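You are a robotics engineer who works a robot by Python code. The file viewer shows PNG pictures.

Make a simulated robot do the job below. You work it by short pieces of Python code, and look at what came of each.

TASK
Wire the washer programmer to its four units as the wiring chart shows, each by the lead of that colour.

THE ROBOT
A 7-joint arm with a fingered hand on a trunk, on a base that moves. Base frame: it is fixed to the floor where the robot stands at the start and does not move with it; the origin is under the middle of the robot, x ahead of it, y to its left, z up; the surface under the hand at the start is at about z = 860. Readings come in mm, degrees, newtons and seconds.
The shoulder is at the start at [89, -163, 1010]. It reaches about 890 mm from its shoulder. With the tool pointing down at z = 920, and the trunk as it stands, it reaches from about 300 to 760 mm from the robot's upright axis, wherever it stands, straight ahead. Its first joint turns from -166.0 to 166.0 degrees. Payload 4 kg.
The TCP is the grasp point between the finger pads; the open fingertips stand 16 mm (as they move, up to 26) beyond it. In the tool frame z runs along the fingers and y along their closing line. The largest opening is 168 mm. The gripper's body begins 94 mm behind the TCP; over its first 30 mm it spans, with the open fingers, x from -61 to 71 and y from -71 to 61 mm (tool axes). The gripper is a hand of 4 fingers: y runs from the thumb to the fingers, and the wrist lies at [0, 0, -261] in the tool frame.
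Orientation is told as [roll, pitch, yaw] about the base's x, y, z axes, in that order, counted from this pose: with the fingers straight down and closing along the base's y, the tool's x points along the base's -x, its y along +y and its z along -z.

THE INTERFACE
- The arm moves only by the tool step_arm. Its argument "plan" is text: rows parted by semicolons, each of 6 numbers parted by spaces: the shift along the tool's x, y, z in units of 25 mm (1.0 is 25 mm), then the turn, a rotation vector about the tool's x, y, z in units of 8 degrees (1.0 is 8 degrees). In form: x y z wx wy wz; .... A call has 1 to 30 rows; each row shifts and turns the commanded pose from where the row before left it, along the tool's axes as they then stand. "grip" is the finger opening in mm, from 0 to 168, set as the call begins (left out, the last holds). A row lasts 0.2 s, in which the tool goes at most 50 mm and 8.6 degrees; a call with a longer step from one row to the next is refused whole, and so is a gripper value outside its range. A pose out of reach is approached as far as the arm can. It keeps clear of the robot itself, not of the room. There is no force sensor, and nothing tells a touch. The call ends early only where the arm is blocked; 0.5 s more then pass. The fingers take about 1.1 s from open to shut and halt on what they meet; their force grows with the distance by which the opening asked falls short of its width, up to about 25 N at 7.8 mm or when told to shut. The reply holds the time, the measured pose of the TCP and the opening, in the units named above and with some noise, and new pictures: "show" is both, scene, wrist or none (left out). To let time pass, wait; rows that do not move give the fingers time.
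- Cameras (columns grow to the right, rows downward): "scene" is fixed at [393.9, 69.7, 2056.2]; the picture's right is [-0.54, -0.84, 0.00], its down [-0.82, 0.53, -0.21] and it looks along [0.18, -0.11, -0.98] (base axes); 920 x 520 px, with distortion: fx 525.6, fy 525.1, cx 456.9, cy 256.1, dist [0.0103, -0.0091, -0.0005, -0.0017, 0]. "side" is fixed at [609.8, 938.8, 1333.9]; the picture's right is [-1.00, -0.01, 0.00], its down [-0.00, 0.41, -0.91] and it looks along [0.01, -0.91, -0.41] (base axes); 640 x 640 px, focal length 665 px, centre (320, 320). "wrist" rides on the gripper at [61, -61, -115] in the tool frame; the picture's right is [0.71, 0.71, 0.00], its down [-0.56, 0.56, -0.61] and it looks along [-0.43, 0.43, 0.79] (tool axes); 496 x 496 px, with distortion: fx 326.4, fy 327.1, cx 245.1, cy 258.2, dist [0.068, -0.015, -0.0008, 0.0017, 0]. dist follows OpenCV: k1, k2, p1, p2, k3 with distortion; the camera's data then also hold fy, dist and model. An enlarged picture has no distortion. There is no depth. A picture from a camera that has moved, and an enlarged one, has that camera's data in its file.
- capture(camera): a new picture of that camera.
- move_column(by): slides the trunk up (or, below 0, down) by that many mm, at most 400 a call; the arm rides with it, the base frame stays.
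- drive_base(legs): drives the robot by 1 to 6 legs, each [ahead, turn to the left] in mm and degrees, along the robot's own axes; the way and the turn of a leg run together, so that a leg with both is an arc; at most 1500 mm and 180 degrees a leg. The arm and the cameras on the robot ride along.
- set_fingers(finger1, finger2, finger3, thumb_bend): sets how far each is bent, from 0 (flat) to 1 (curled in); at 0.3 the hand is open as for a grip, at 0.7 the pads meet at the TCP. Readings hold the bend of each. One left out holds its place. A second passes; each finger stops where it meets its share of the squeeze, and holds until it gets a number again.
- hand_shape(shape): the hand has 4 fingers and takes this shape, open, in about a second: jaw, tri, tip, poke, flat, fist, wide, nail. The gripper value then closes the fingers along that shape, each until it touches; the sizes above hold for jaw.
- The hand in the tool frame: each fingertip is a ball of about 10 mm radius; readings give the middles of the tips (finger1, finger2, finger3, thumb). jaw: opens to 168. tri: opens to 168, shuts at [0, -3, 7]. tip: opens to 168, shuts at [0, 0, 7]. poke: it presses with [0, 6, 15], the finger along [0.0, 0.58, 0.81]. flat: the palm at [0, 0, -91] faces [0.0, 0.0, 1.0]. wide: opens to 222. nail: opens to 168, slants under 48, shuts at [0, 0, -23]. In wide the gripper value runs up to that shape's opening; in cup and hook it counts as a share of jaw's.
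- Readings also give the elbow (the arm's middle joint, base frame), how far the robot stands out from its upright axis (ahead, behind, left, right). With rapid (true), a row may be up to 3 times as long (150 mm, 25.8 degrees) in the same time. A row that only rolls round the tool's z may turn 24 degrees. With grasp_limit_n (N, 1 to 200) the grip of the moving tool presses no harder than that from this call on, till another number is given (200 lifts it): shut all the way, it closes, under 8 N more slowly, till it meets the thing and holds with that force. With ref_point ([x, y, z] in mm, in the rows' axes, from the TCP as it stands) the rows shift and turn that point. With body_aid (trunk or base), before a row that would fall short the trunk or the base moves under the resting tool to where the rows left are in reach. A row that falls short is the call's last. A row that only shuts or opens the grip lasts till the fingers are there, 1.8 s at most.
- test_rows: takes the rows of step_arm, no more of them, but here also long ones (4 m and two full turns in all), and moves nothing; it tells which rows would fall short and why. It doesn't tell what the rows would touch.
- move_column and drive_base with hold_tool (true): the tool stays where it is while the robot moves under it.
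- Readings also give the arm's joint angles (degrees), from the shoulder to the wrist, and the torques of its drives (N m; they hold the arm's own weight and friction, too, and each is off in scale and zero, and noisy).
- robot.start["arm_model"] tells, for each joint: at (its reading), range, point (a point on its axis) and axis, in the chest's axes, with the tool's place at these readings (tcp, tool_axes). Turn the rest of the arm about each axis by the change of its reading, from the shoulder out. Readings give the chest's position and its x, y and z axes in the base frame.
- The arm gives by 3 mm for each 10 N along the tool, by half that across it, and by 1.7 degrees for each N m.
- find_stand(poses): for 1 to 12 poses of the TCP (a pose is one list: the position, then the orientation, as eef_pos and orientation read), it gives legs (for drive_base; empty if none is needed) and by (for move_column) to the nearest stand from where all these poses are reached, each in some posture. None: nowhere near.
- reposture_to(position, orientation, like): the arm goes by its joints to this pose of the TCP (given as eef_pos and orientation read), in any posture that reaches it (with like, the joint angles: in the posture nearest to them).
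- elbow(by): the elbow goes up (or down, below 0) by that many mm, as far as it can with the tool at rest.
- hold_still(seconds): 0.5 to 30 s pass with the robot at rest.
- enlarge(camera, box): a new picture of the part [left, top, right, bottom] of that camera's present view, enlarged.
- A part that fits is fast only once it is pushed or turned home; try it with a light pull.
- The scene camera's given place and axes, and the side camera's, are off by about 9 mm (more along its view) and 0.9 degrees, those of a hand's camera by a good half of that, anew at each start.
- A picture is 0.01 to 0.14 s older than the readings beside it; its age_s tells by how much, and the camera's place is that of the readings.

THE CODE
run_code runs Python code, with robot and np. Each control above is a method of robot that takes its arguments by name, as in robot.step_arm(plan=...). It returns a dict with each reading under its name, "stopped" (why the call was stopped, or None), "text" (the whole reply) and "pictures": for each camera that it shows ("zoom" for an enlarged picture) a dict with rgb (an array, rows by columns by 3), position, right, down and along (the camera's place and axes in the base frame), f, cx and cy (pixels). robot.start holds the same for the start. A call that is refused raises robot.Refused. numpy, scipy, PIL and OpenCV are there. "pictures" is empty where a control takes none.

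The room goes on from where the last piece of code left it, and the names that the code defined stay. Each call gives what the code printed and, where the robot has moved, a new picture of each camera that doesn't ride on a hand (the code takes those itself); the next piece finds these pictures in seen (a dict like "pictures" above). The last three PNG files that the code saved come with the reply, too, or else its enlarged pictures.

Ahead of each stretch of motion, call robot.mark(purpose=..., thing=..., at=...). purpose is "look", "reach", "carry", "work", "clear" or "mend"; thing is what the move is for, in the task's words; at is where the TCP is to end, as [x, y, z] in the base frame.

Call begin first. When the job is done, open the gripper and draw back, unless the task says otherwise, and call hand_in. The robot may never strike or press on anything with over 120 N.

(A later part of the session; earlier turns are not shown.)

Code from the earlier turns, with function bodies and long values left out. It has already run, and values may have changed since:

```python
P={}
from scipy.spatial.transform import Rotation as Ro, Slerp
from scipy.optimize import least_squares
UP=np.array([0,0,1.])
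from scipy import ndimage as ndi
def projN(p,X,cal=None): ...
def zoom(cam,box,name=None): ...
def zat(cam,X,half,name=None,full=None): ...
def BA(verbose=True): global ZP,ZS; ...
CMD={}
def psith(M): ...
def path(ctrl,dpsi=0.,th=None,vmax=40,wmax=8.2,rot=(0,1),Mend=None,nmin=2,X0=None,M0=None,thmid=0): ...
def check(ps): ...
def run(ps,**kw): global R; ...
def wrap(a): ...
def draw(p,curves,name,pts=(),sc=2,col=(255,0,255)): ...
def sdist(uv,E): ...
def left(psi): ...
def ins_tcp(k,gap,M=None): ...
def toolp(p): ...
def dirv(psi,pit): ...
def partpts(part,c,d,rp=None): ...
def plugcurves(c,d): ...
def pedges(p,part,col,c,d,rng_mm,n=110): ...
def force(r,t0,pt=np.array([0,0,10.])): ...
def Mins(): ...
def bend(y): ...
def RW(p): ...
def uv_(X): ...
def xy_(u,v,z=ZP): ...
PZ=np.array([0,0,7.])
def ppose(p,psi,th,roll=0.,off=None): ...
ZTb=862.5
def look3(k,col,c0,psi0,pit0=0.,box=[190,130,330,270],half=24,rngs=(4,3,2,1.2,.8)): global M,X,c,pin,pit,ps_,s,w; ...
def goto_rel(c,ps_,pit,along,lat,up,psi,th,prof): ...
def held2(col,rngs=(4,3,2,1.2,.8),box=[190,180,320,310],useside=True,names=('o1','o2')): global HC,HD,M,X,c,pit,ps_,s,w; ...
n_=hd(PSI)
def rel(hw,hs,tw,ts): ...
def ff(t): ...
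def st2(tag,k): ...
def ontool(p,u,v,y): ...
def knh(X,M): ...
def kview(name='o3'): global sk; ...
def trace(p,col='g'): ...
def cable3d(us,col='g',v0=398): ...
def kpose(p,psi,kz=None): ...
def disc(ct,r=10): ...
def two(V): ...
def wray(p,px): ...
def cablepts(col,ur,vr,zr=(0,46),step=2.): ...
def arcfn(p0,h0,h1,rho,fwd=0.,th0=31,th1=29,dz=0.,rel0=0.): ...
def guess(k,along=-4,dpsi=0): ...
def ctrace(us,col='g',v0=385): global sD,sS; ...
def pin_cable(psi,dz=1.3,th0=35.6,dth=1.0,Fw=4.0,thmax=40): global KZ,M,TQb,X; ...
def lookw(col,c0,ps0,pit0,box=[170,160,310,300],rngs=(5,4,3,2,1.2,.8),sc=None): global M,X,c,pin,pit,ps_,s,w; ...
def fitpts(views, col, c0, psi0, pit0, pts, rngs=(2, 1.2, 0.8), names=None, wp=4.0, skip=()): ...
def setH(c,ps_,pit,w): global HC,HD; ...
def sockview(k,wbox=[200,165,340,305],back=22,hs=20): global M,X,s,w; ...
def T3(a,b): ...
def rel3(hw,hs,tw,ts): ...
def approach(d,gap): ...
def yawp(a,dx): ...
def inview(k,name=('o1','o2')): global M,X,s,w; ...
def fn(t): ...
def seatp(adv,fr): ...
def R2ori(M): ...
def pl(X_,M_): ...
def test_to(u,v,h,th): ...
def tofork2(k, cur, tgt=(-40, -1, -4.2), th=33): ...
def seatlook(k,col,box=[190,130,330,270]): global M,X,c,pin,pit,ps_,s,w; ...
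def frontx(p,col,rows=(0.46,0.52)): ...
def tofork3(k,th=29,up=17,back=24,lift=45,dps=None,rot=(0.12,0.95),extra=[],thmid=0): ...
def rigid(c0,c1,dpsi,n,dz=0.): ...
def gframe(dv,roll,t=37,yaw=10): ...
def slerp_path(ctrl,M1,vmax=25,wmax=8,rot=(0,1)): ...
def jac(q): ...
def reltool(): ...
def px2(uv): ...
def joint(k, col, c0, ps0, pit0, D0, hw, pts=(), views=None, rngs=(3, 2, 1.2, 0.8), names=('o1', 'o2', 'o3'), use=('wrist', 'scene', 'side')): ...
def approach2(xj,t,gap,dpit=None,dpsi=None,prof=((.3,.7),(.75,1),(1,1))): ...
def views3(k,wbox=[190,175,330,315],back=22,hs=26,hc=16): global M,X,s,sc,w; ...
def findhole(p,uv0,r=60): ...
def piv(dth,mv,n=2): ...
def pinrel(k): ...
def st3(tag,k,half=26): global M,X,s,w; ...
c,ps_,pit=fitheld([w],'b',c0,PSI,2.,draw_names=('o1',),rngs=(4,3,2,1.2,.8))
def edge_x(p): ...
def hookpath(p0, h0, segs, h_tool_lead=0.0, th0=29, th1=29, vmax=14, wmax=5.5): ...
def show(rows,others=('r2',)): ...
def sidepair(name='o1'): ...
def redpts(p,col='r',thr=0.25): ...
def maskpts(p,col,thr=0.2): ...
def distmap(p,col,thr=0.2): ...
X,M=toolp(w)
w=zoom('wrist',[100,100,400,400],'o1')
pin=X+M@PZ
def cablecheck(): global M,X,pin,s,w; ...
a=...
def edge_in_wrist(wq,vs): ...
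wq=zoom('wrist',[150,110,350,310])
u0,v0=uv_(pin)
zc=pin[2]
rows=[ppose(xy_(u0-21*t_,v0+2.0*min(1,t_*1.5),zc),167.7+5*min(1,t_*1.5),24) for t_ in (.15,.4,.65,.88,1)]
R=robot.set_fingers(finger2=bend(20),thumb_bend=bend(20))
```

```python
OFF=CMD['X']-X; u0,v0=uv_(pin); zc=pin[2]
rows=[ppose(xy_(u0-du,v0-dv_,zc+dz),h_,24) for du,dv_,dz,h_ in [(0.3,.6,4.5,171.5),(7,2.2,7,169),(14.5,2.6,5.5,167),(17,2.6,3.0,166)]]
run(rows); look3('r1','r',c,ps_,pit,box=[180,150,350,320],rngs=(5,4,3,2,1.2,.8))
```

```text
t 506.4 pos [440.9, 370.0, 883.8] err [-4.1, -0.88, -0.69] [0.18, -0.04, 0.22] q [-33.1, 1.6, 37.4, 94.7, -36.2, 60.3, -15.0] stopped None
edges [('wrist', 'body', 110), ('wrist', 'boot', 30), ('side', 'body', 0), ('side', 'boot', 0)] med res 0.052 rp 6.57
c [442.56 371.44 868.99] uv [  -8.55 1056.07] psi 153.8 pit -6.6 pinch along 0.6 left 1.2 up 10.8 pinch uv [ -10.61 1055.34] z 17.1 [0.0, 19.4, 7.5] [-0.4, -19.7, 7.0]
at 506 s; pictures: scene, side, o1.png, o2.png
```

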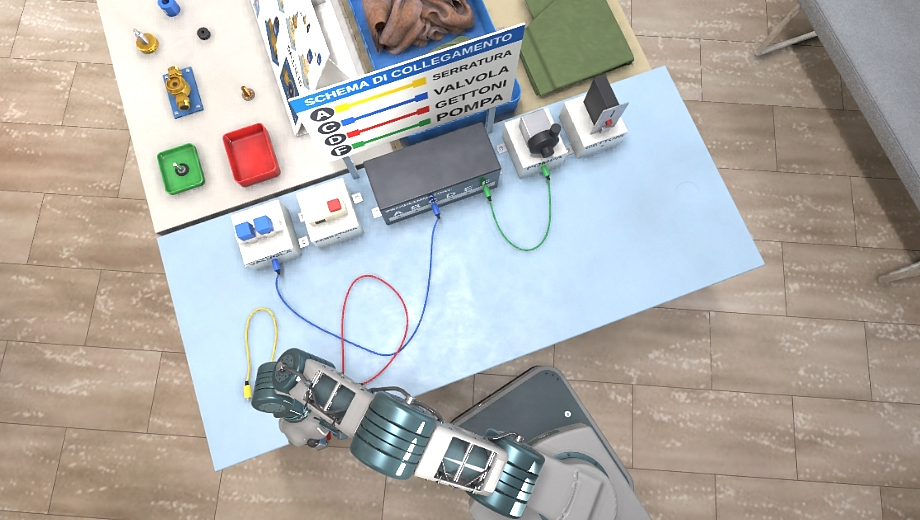

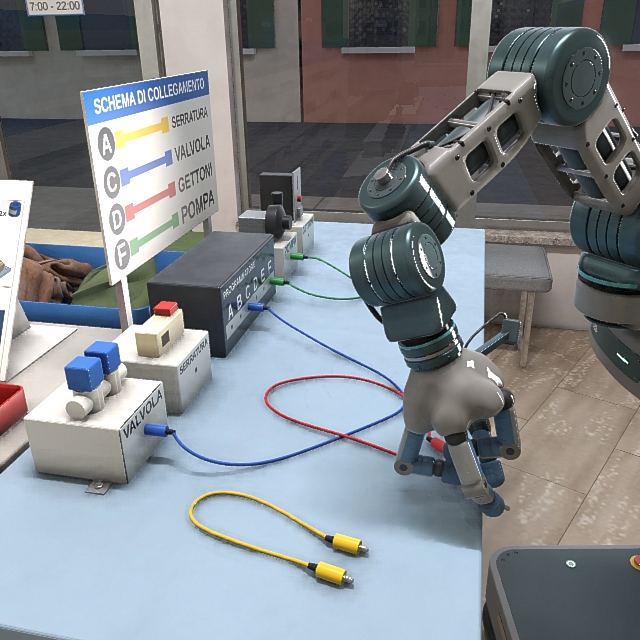

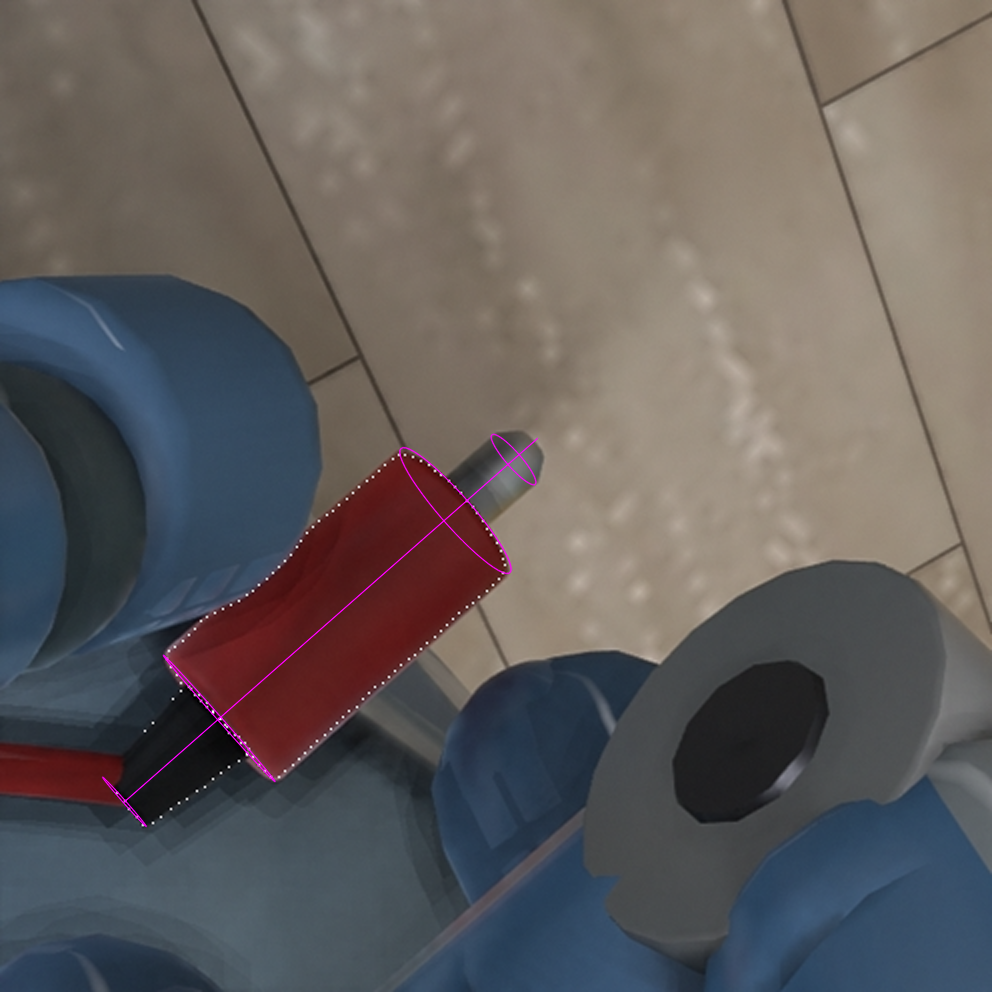

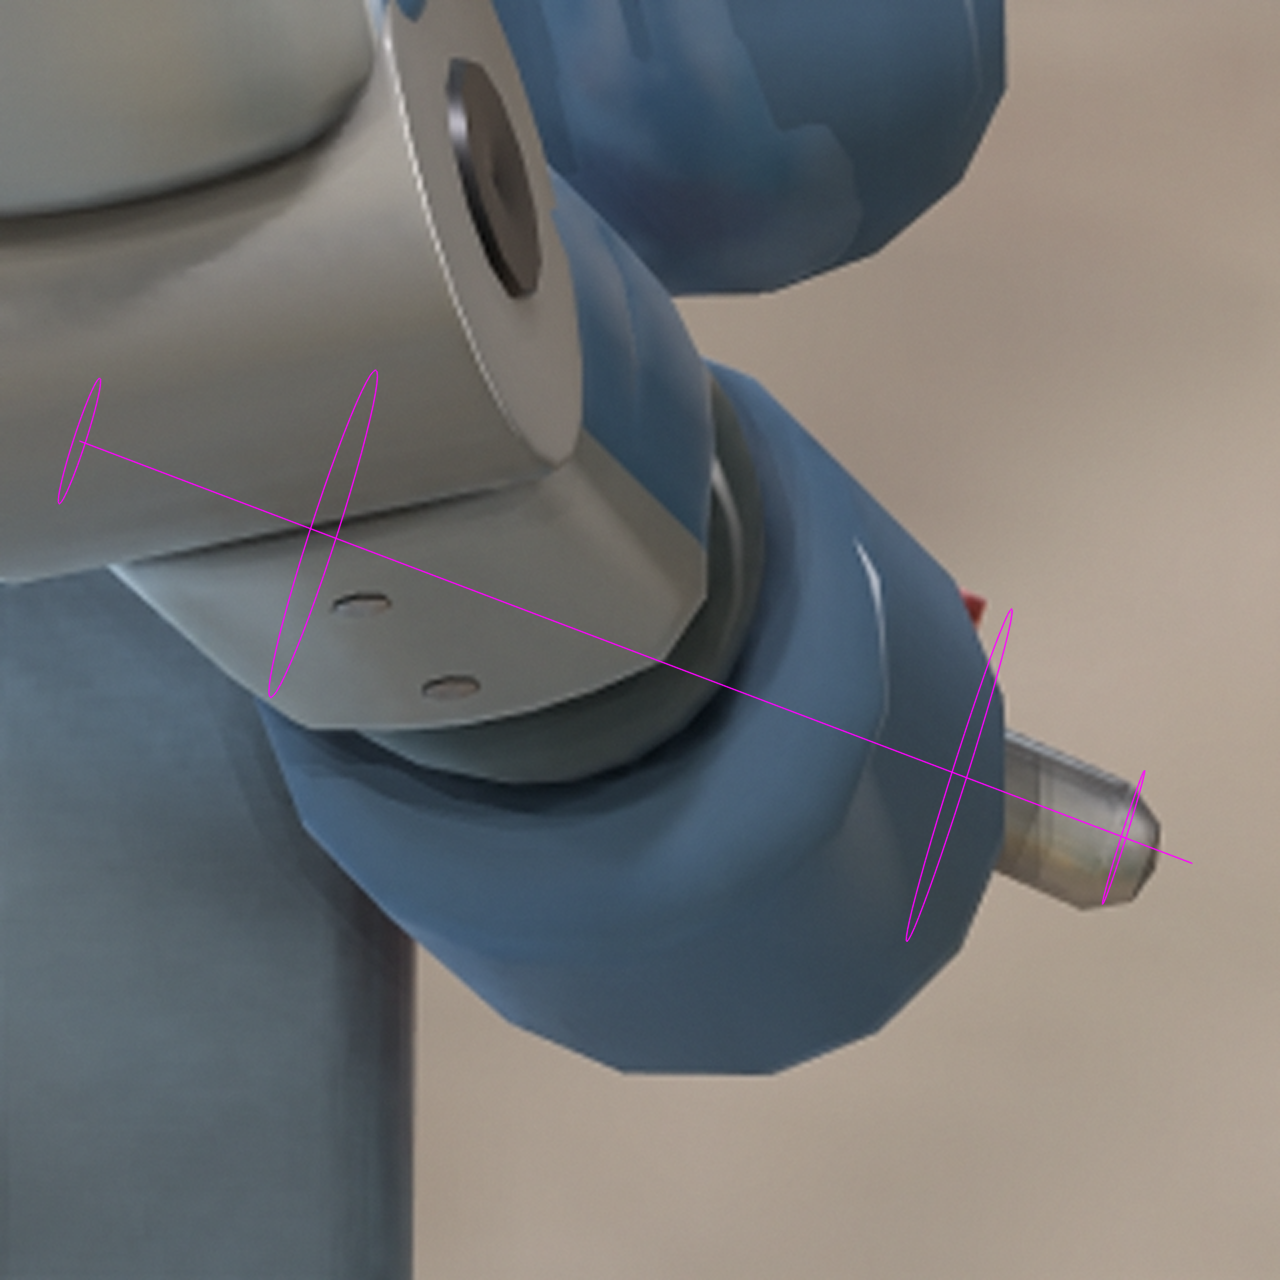

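```python
def fitfix(p,col,c0,psi0,pit0,rngs=(2,1.2,.8)):
    x=np.r_[c0[:2],psi0]
    for rg in rngs:
        EE=[(part,)+pedges(p,part,col,np.r_[x[:2],c0[2]],dirv(x[2],pit0),rg) for part in('body','boot')]
        f=lambda x: np.concatenate([sdist(projN(p,partpts(part,np.r_[x[:2],c0[2]],dirv(x[2],pit0))),E)/sc for part,E,sc in EE if len(E)])
        sol=least_squares(f,x,loss='cauchy',f_scale=.3,x_scale=[1,1,3]); x=sol.x
    cc=np.r_[x[:2],c0[2]]; print('fitfix',cc,uv_(cc),x[2],np.median(np.abs(sol.fun))); return cc,x[2]
c,ps_=fitfix(w,'r',np.r_[c[:2],868.1],152,-10.); pit=-10.
rows=goto_rel(c,ps_,pit,3.8,1.2,0.0,166,24,[(.6,.25),(.95,.65),(1,1)])
TQb=np.array(R['joint torques']); run(rows)
w=zoom('wrist',[180,160,340,320]); X,M=toolp(w); pin=X+M@PZ; c,ps_=fitfix(w,'r',c,ps_,pit); dv=dirv(ps_,pit); d=pin-c
print('pinch along %.1f left %.1f up %.1f'%(d@dv,d@left(ps_),d@np.cross(dv,left(ps_))),uv_(pin),pin[2]-ZTb,force(R,TQb))
draw(w,plugcurves(c,dv),'o1',pts=[pin]); s=zat('side',c,24); draw(s,plugcurves(c,dv),'o2',pts=[pin])
```

```text
fitfix [442.78 371.77 868.1 ] [  -8.4  1056.44] 152.17096419903868 0.1261606155590826
t 507.4 pos [440.1, 371.4, 872.0] err [-3.44, -0.77, -0.32] [0.27, -0.07, 0.28] q [-32.9, 1.0, 38.6, 95.4, -34.4, 58.5, -16.7] stopped None
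fitfix [443.3  371.19 868.1 ] [  -7.77 1055.99] 151.67007991799437 0.08992708091599891
pinch along 3.5 left 1.6 up -0.7 [ -11.39 1055.34] 4.267331264077143 [-0.1  0.   0. ]
at 507 s; pictures: scene, side, o1.png, o2.png
```

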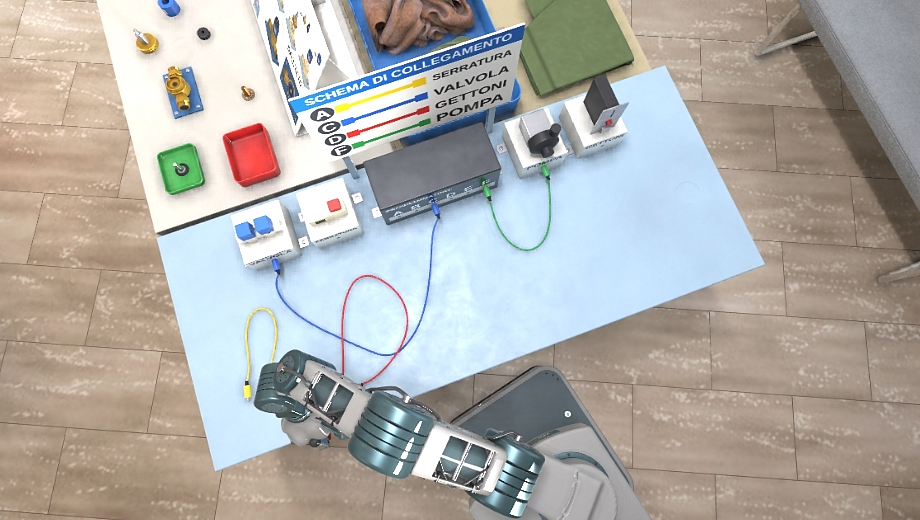

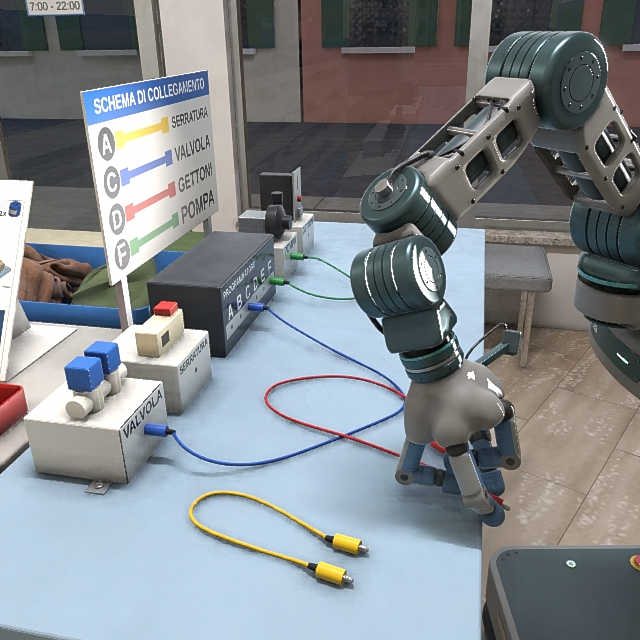

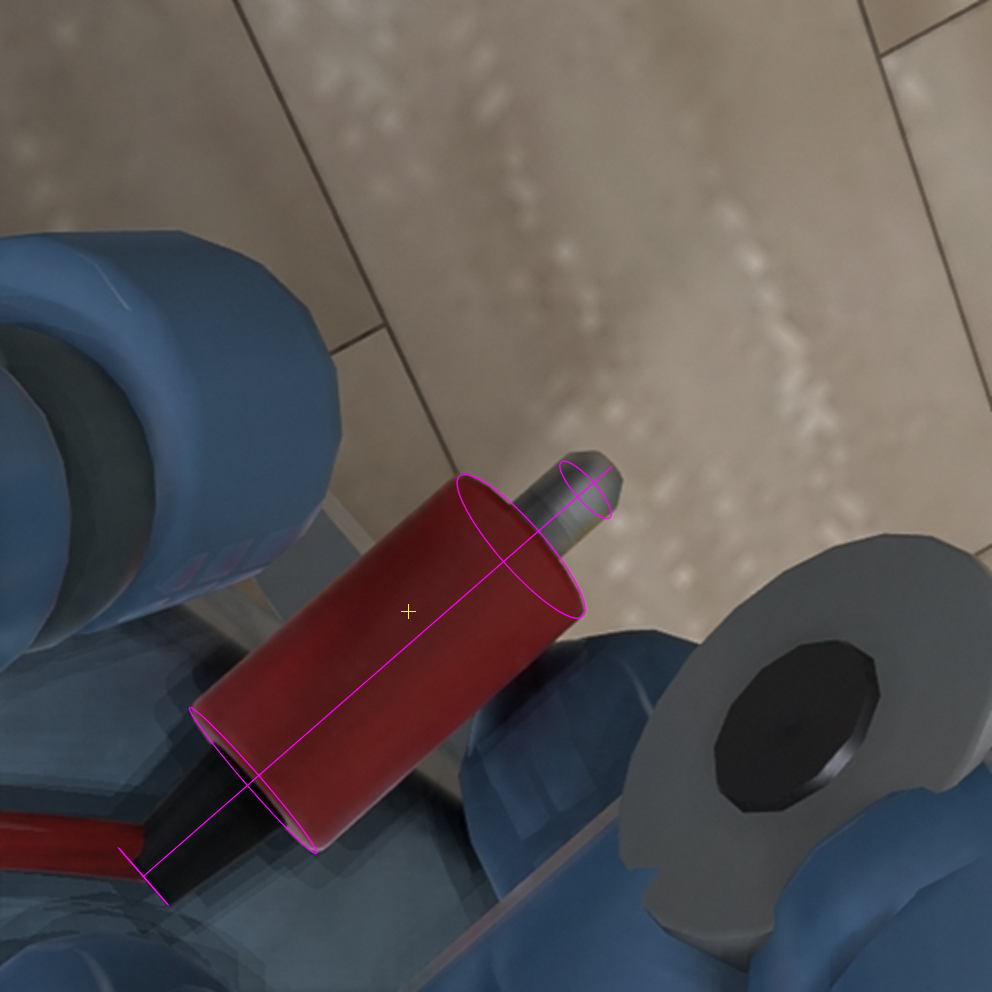

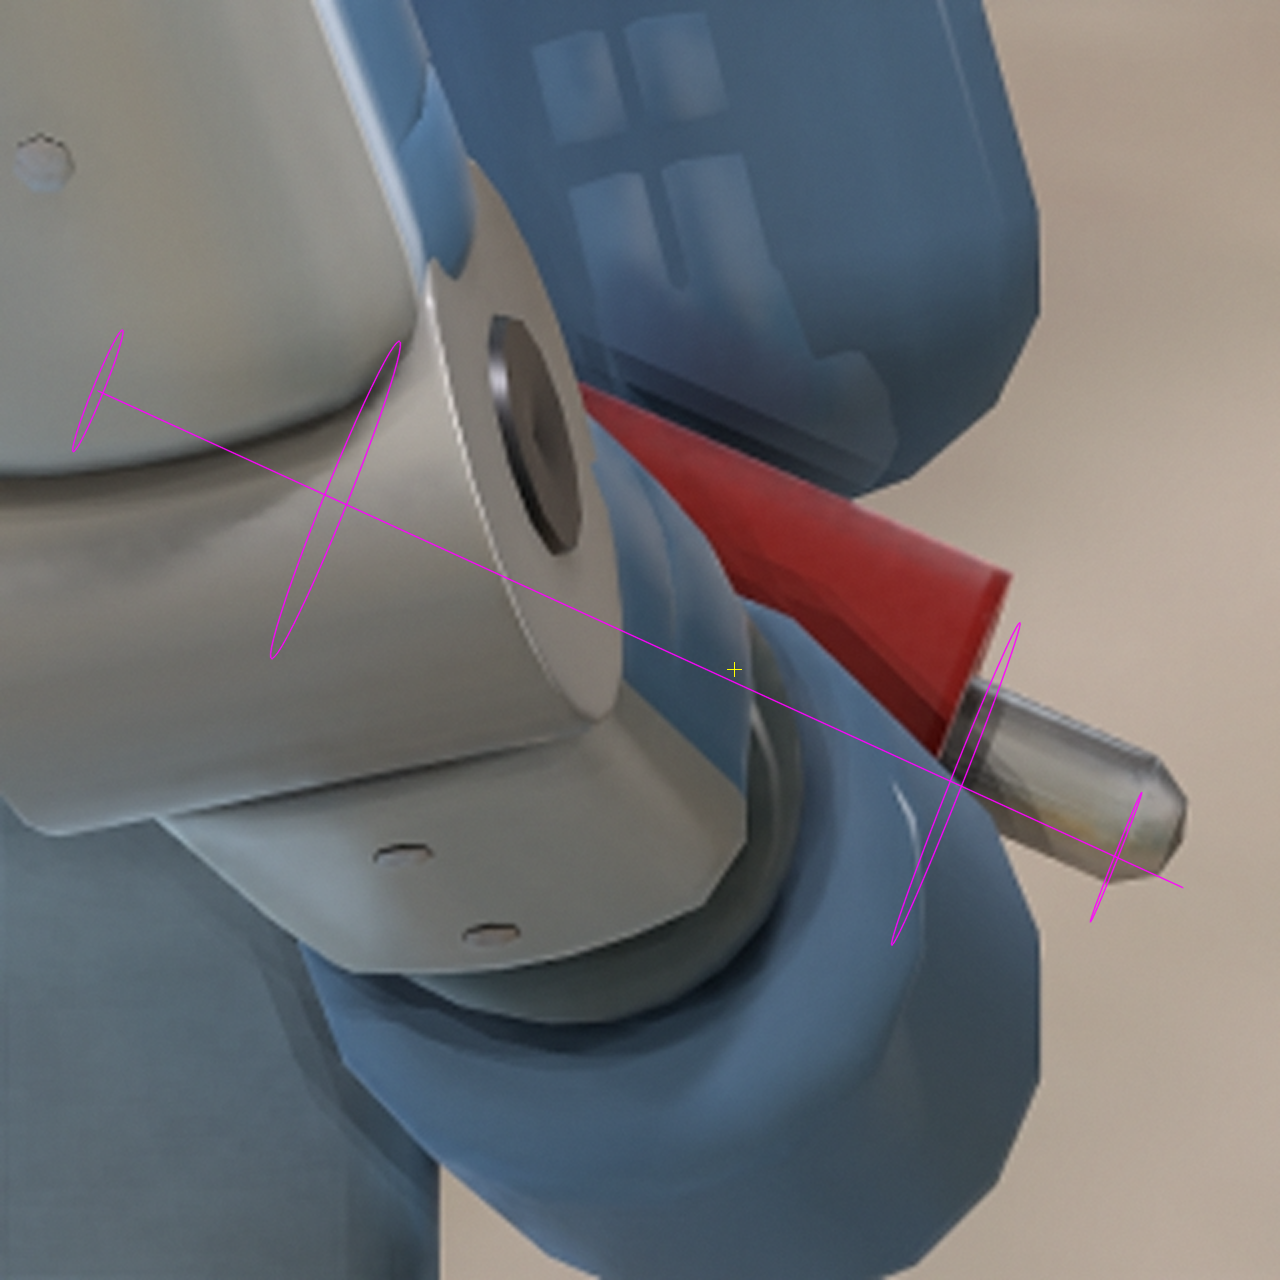

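```python
R=robot.set_fingers(finger2=0.72,thumb_bend=0.698)
w=zoom('wrist',[190,180,320,310]); X,M=toolp(w); setH(c,160,pit,w); held2('r',useside=False,names=('o1',)); print(R['fingertips'][1::2]); s=zat('side',c,24,'o2')
```

```text
HC [-2.53  0.7   4.43] HD [0.82 0.11 0.56] yaw rel -6.2 tilt rel 34.0
edges [('wrist', 'body', 85), ('wrist', 'boot', 22)] med res 0.058 rp 6.66
HC [-2.02  4.31  3.97] HD [ 0.79 -0.03  0.62] grip behind centre -4.2 depth -1.7 lat -1.8 yaw rel 1.6 tilt rel 38.1 c [443.88 374.76 868.75] psi 167.9 pit -14.2
[[0.0, 19.6, 10.5], [0.3, -8.2, 5.7]]
at 509 s; pictures: scene, side, o1.png, o2.png
```

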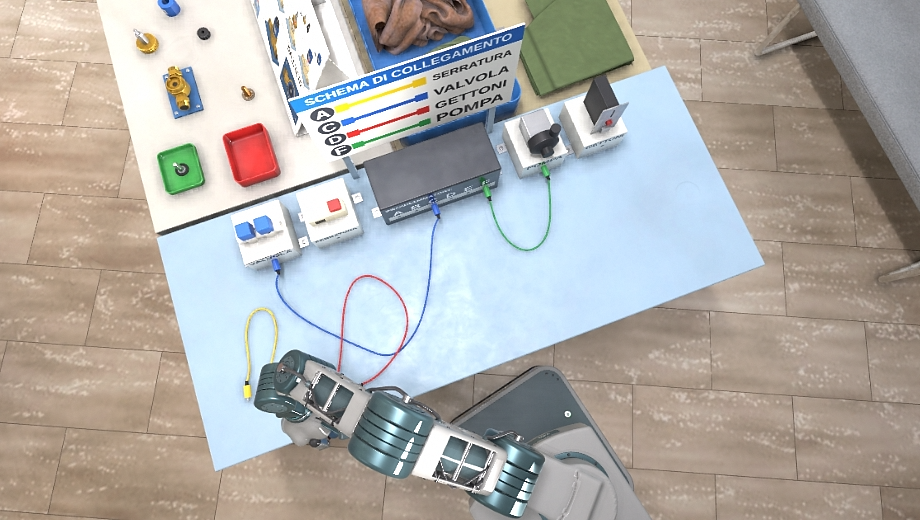

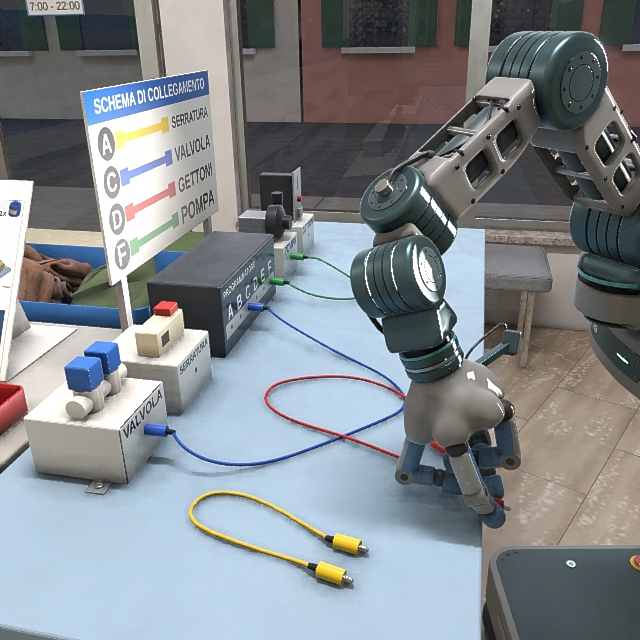

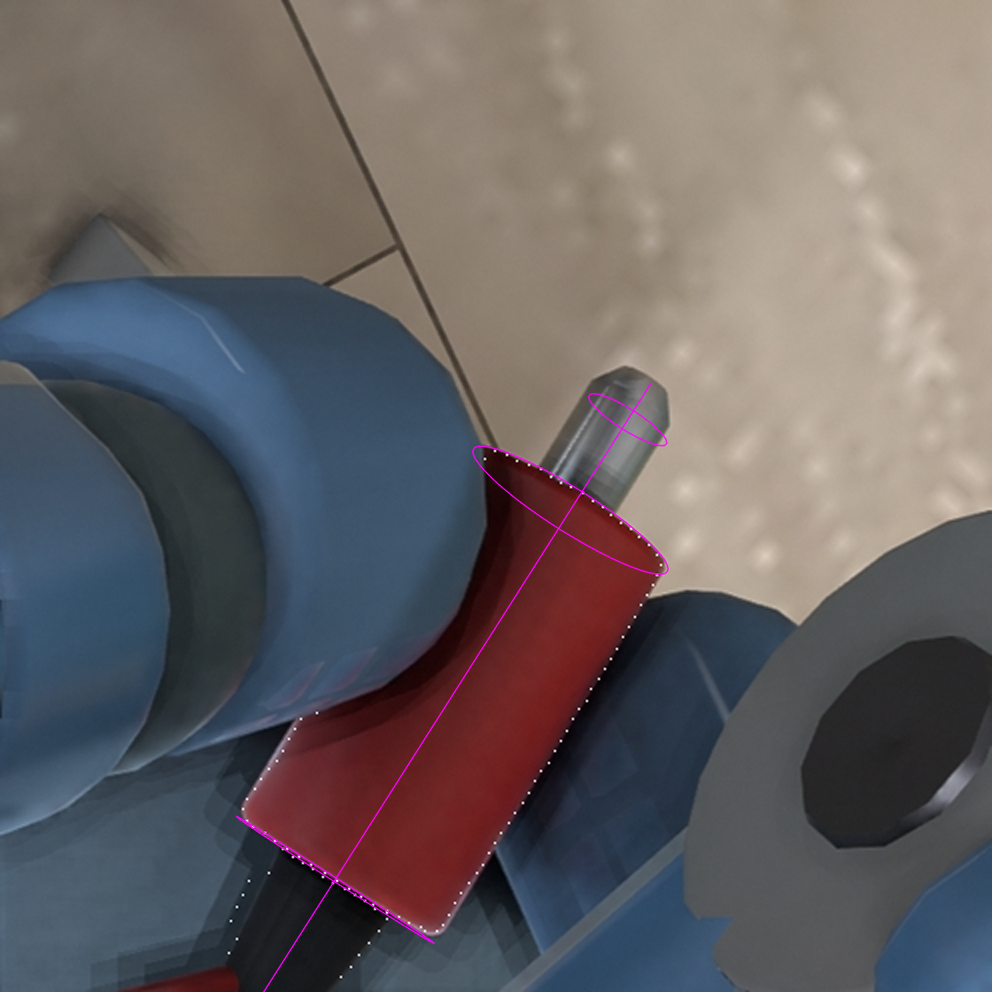

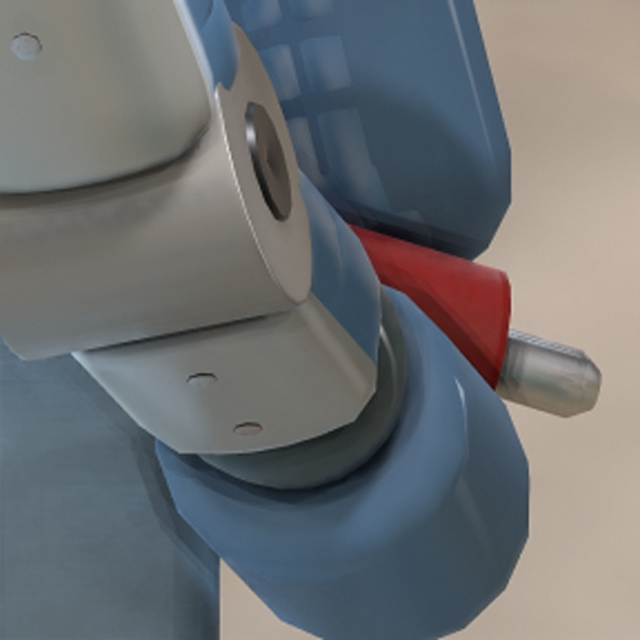

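```python
robot.mark(purpose='carry',thing='red plug to socket D',at=[float(v) for v in P['D']-n_*14])
X0=CMD['X'].copy(); M0=CMD['M'].copy()
run([(X0+UP*z_-n_*o_,M0) for z_,o_ in [(2,.7),(7,1),(16,0),(27,-3)]])
held2('r'); print(R['fingertips'][1::2])
```

```text
t 509.9 pos [442.7, 371.3, 899.0] err [-3.76, -0.22, -0.32] [0.35, -0.09, 0.24] q [-33.1, 2.0, 36.1, 93.7, -38.5, 62.2, -12.7] stopped None
edges [('wrist', 'body', 84), ('wrist', 'boot', 25), ('side', 'body', 28), ('side', 'boot', 0)] med res 0.082 rp 6.52
HC [-1.21  2.37  2.18] HD [ 0.8  -0.03  0.59] grip behind centre -3.5 depth -3.8 lat -1.6 yaw rel 1.9 tilt rel 36.4 c [445.85 371.9  895.94] psi 168.1 pit -12.4
[[-0.1, 17.5, 9.3], [-1.3, -10.4, 5.6]]
at 510 s; pictures: scene, side, o1.png, o2.png
```

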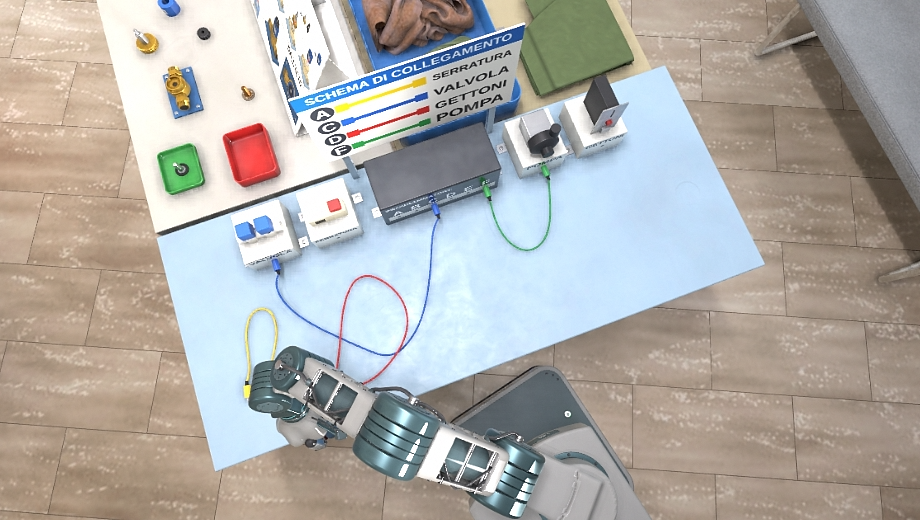

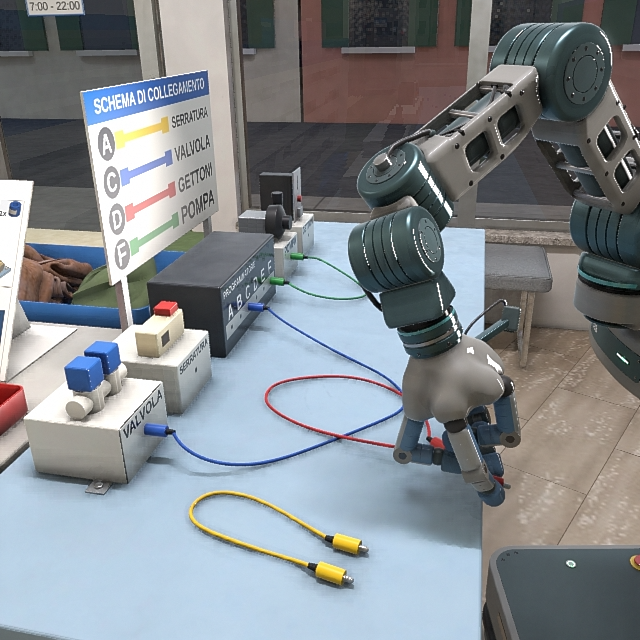

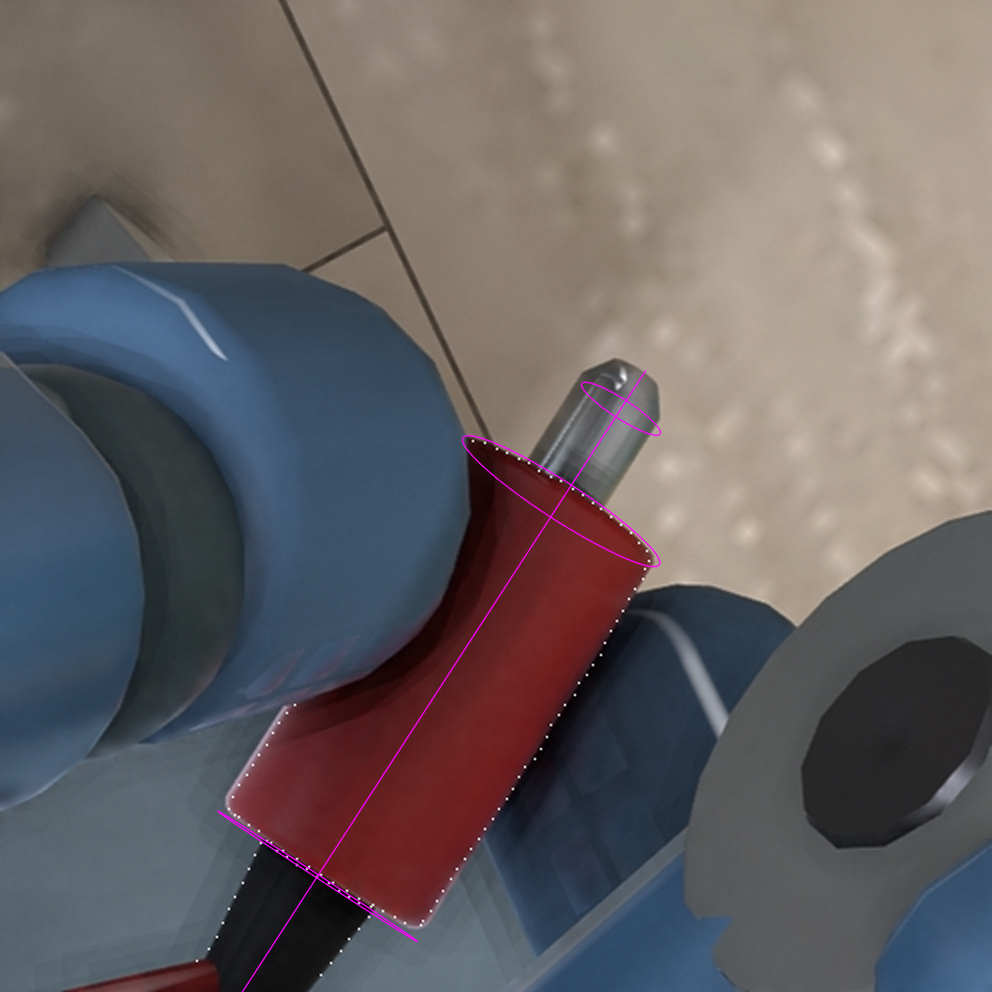

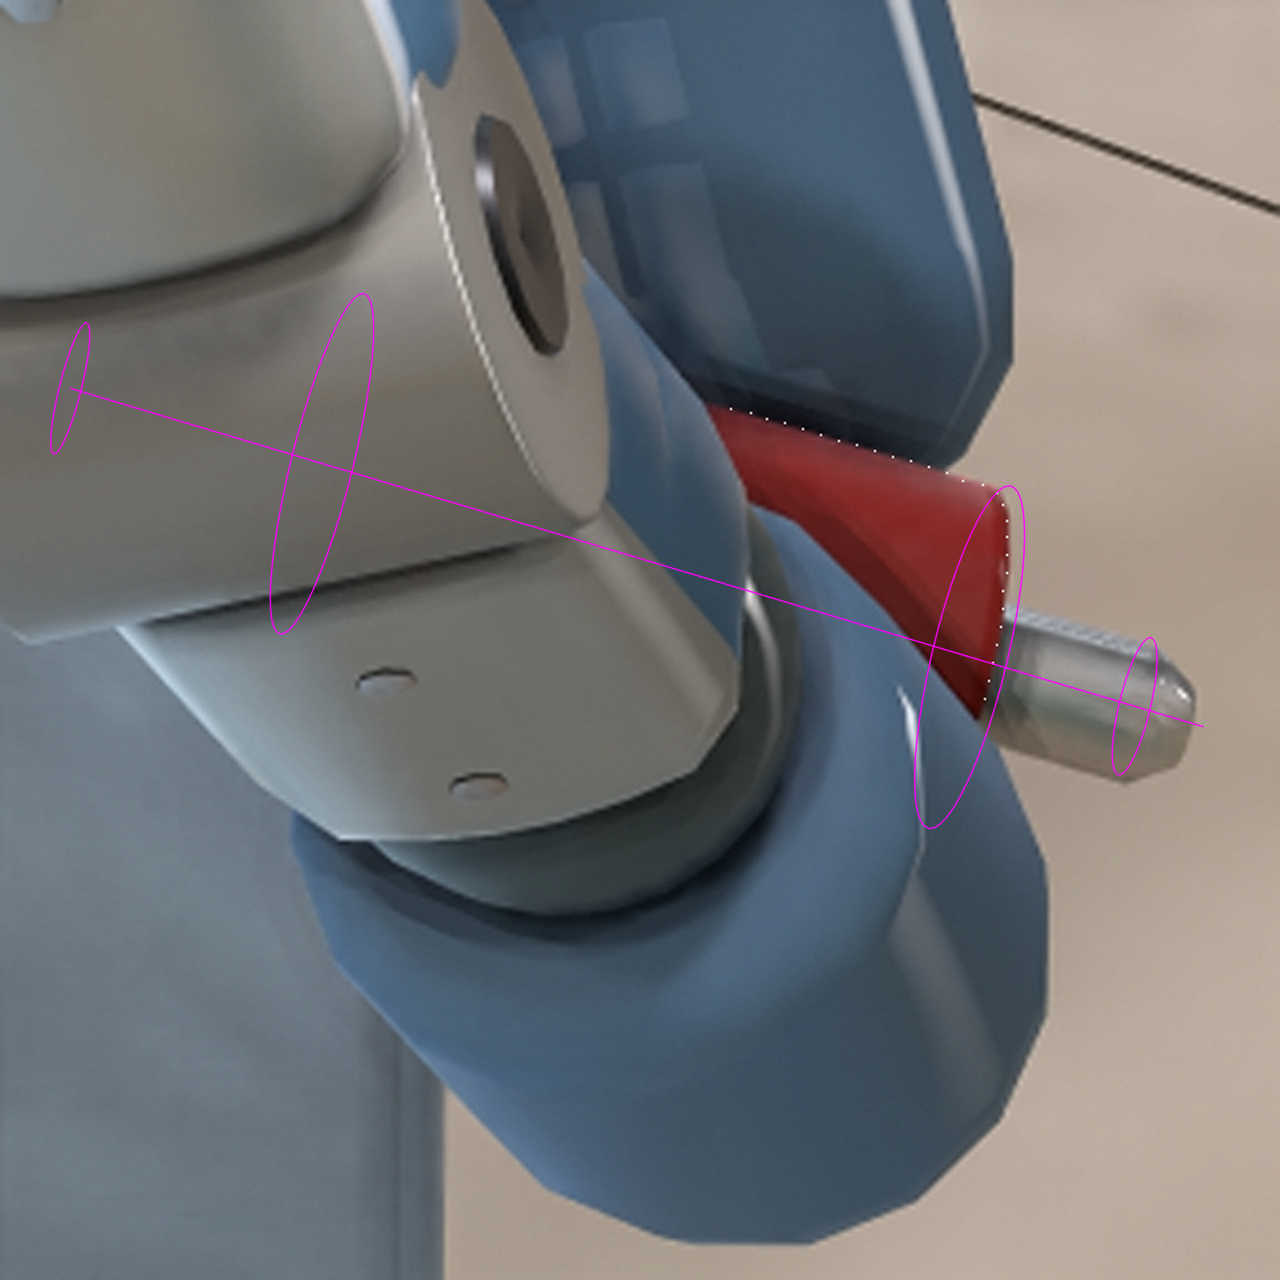

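```python
HC=np.array([-1.6,2.9,3.2])
def carry2(k,gap,ctrl_uvz,roll=0.,vmax=40,rot=(0.05,0.85),thmid=0,up=60,wmax=8.2):
    Mi=Ro.from_rotvec(n_*np.radians(roll)).as_matrix()@Mins(); p1,t1=psith(Mi); p0=psith(CMD['M'])[0]; dps=wrap(p1-p0)
    if dps>30: dps-=360
    Xe=ins_tcp(k,gap,Mi)+OFF; X0=CMD['X']
    ctrl=[X0+UP*up]+[xy_(u,v,ZTb+z) for u,v,z in ctrl_uvz]+[Xe-n_*100+UP*25,Xe]
    return path(ctrl,dpsi=dps,th=t1,vmax=vmax,rot=rot,Mend=Mi,thmid=thmid,wmax=wmax)
OFF=np.array([1.5,1.5,0])
for thm in (0,-15):
    ps=carry2('D',18,[(120,1000,330),(170,720,330)],roll=15,thmid=thm); print(thm,len(ps),check(ps).split('\n')[0][:200])
print([(uv_(X_).round(0).tolist(),round(X_[2]-ZTb),round(psith(M_)[0])) for X_,M_ in ps[::2]])
```

```text
0 27 every row is in reach
-15 27 every row is in reach
[([-2.0, 1055.0], 56, 166), ([10.0, 1046.0], 92, 150), ([29.0, 1028.0], 131, 134), ([51.0, 1001.0], 169, 117), ([75.0, 966.0], 201, 101), ([101.0, 924.0], 223, 85), ([127.0, 877.0], 234, 69), ([153.0, 829.0], 232, 53), ([179.0, 782.0], 218, 38), ([205.0, 739.0], 194, 24), ([232.0, 701.0], 161, 9), ([260.0, 670.0], 123, -6), ([299.0, 645.0], 76, -14), ([347.0, 635.0], 45, -14)]
at 510 s; pictures: scene, side
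```

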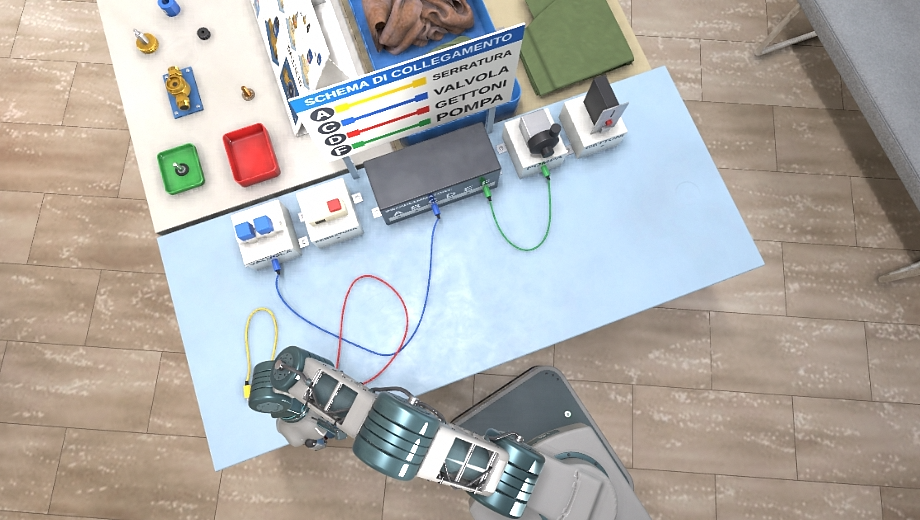

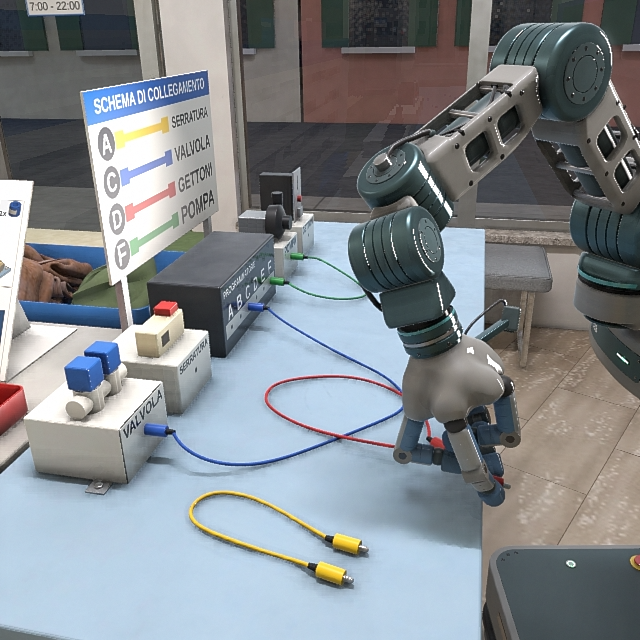

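```python
ps=carry2('D',18,[(120,1000,330),(170,720,330)],roll=15,thmid=0)
run(ps[:21]); zat('side',xy_(200,820,930),120,'o1');
```

```text
t 514.9 pos [599.1, -29.9, 1019.1] err [-2.24, -1.19, -2.66] [0.39, -0.15, 0.51] q [-8.0, 49.1, -5.1, 130.8, -41.5, 32.1, 72.7] stopped None
at 516 s; pictures: scene, side, o1.png
```

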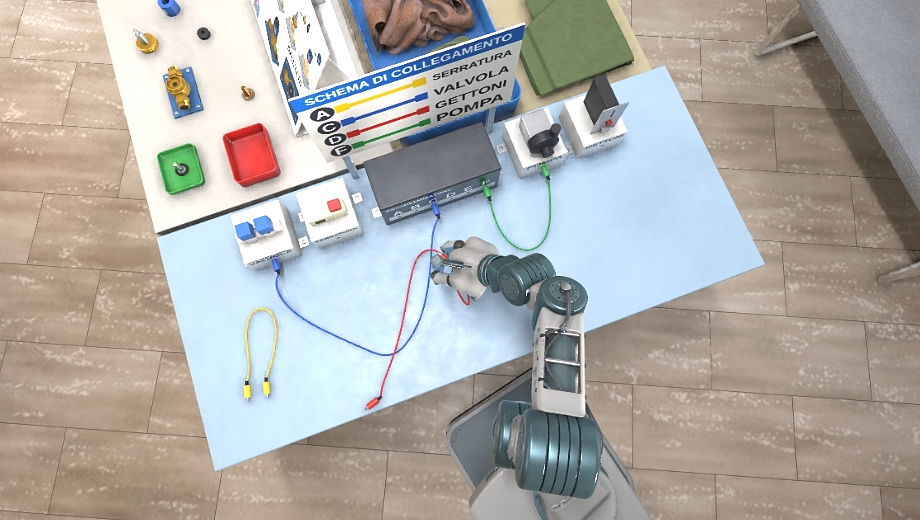

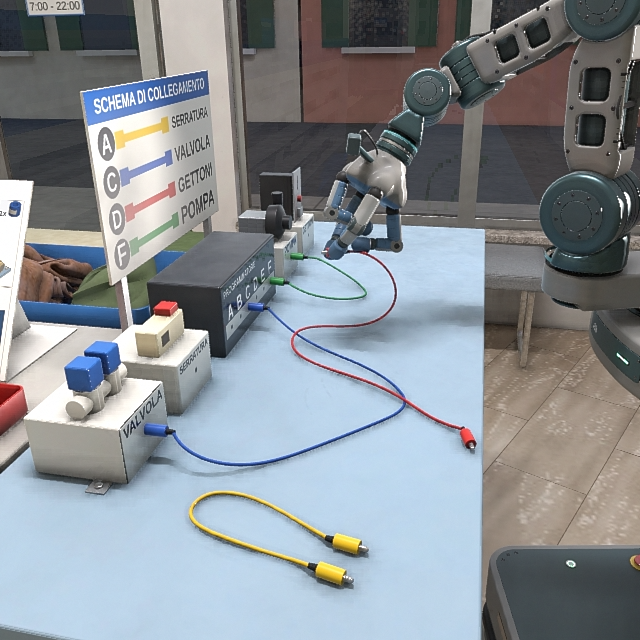

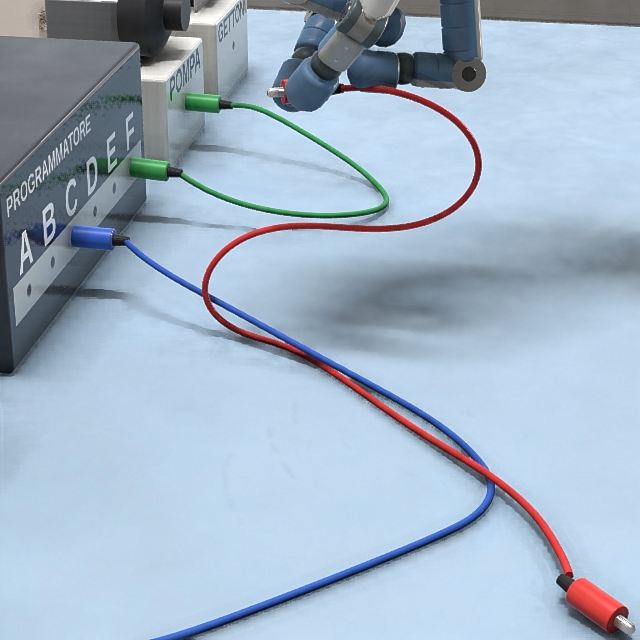

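```python
run(ps[21:]); sockview('D'); print(R['fingertips'][1::2]); sc=zat('scene',P['D']-n_*25,20,'o3')
```

```text
t 517.9 pos [698.8, -117.3, 908.5] err [-0.57, -0.89, 1.47] [0.11, -0.21, 0.25] q [-10.0, 43.8, 24.5, 118.9, -23.6, 4.5, 84.1] stopped None
[[-0.1, 17.5, 9.3], [-1.3, -10.4, 5.6]]
at 518 s; pictures: scene, side, o1.png, o2.png, o3.png
```

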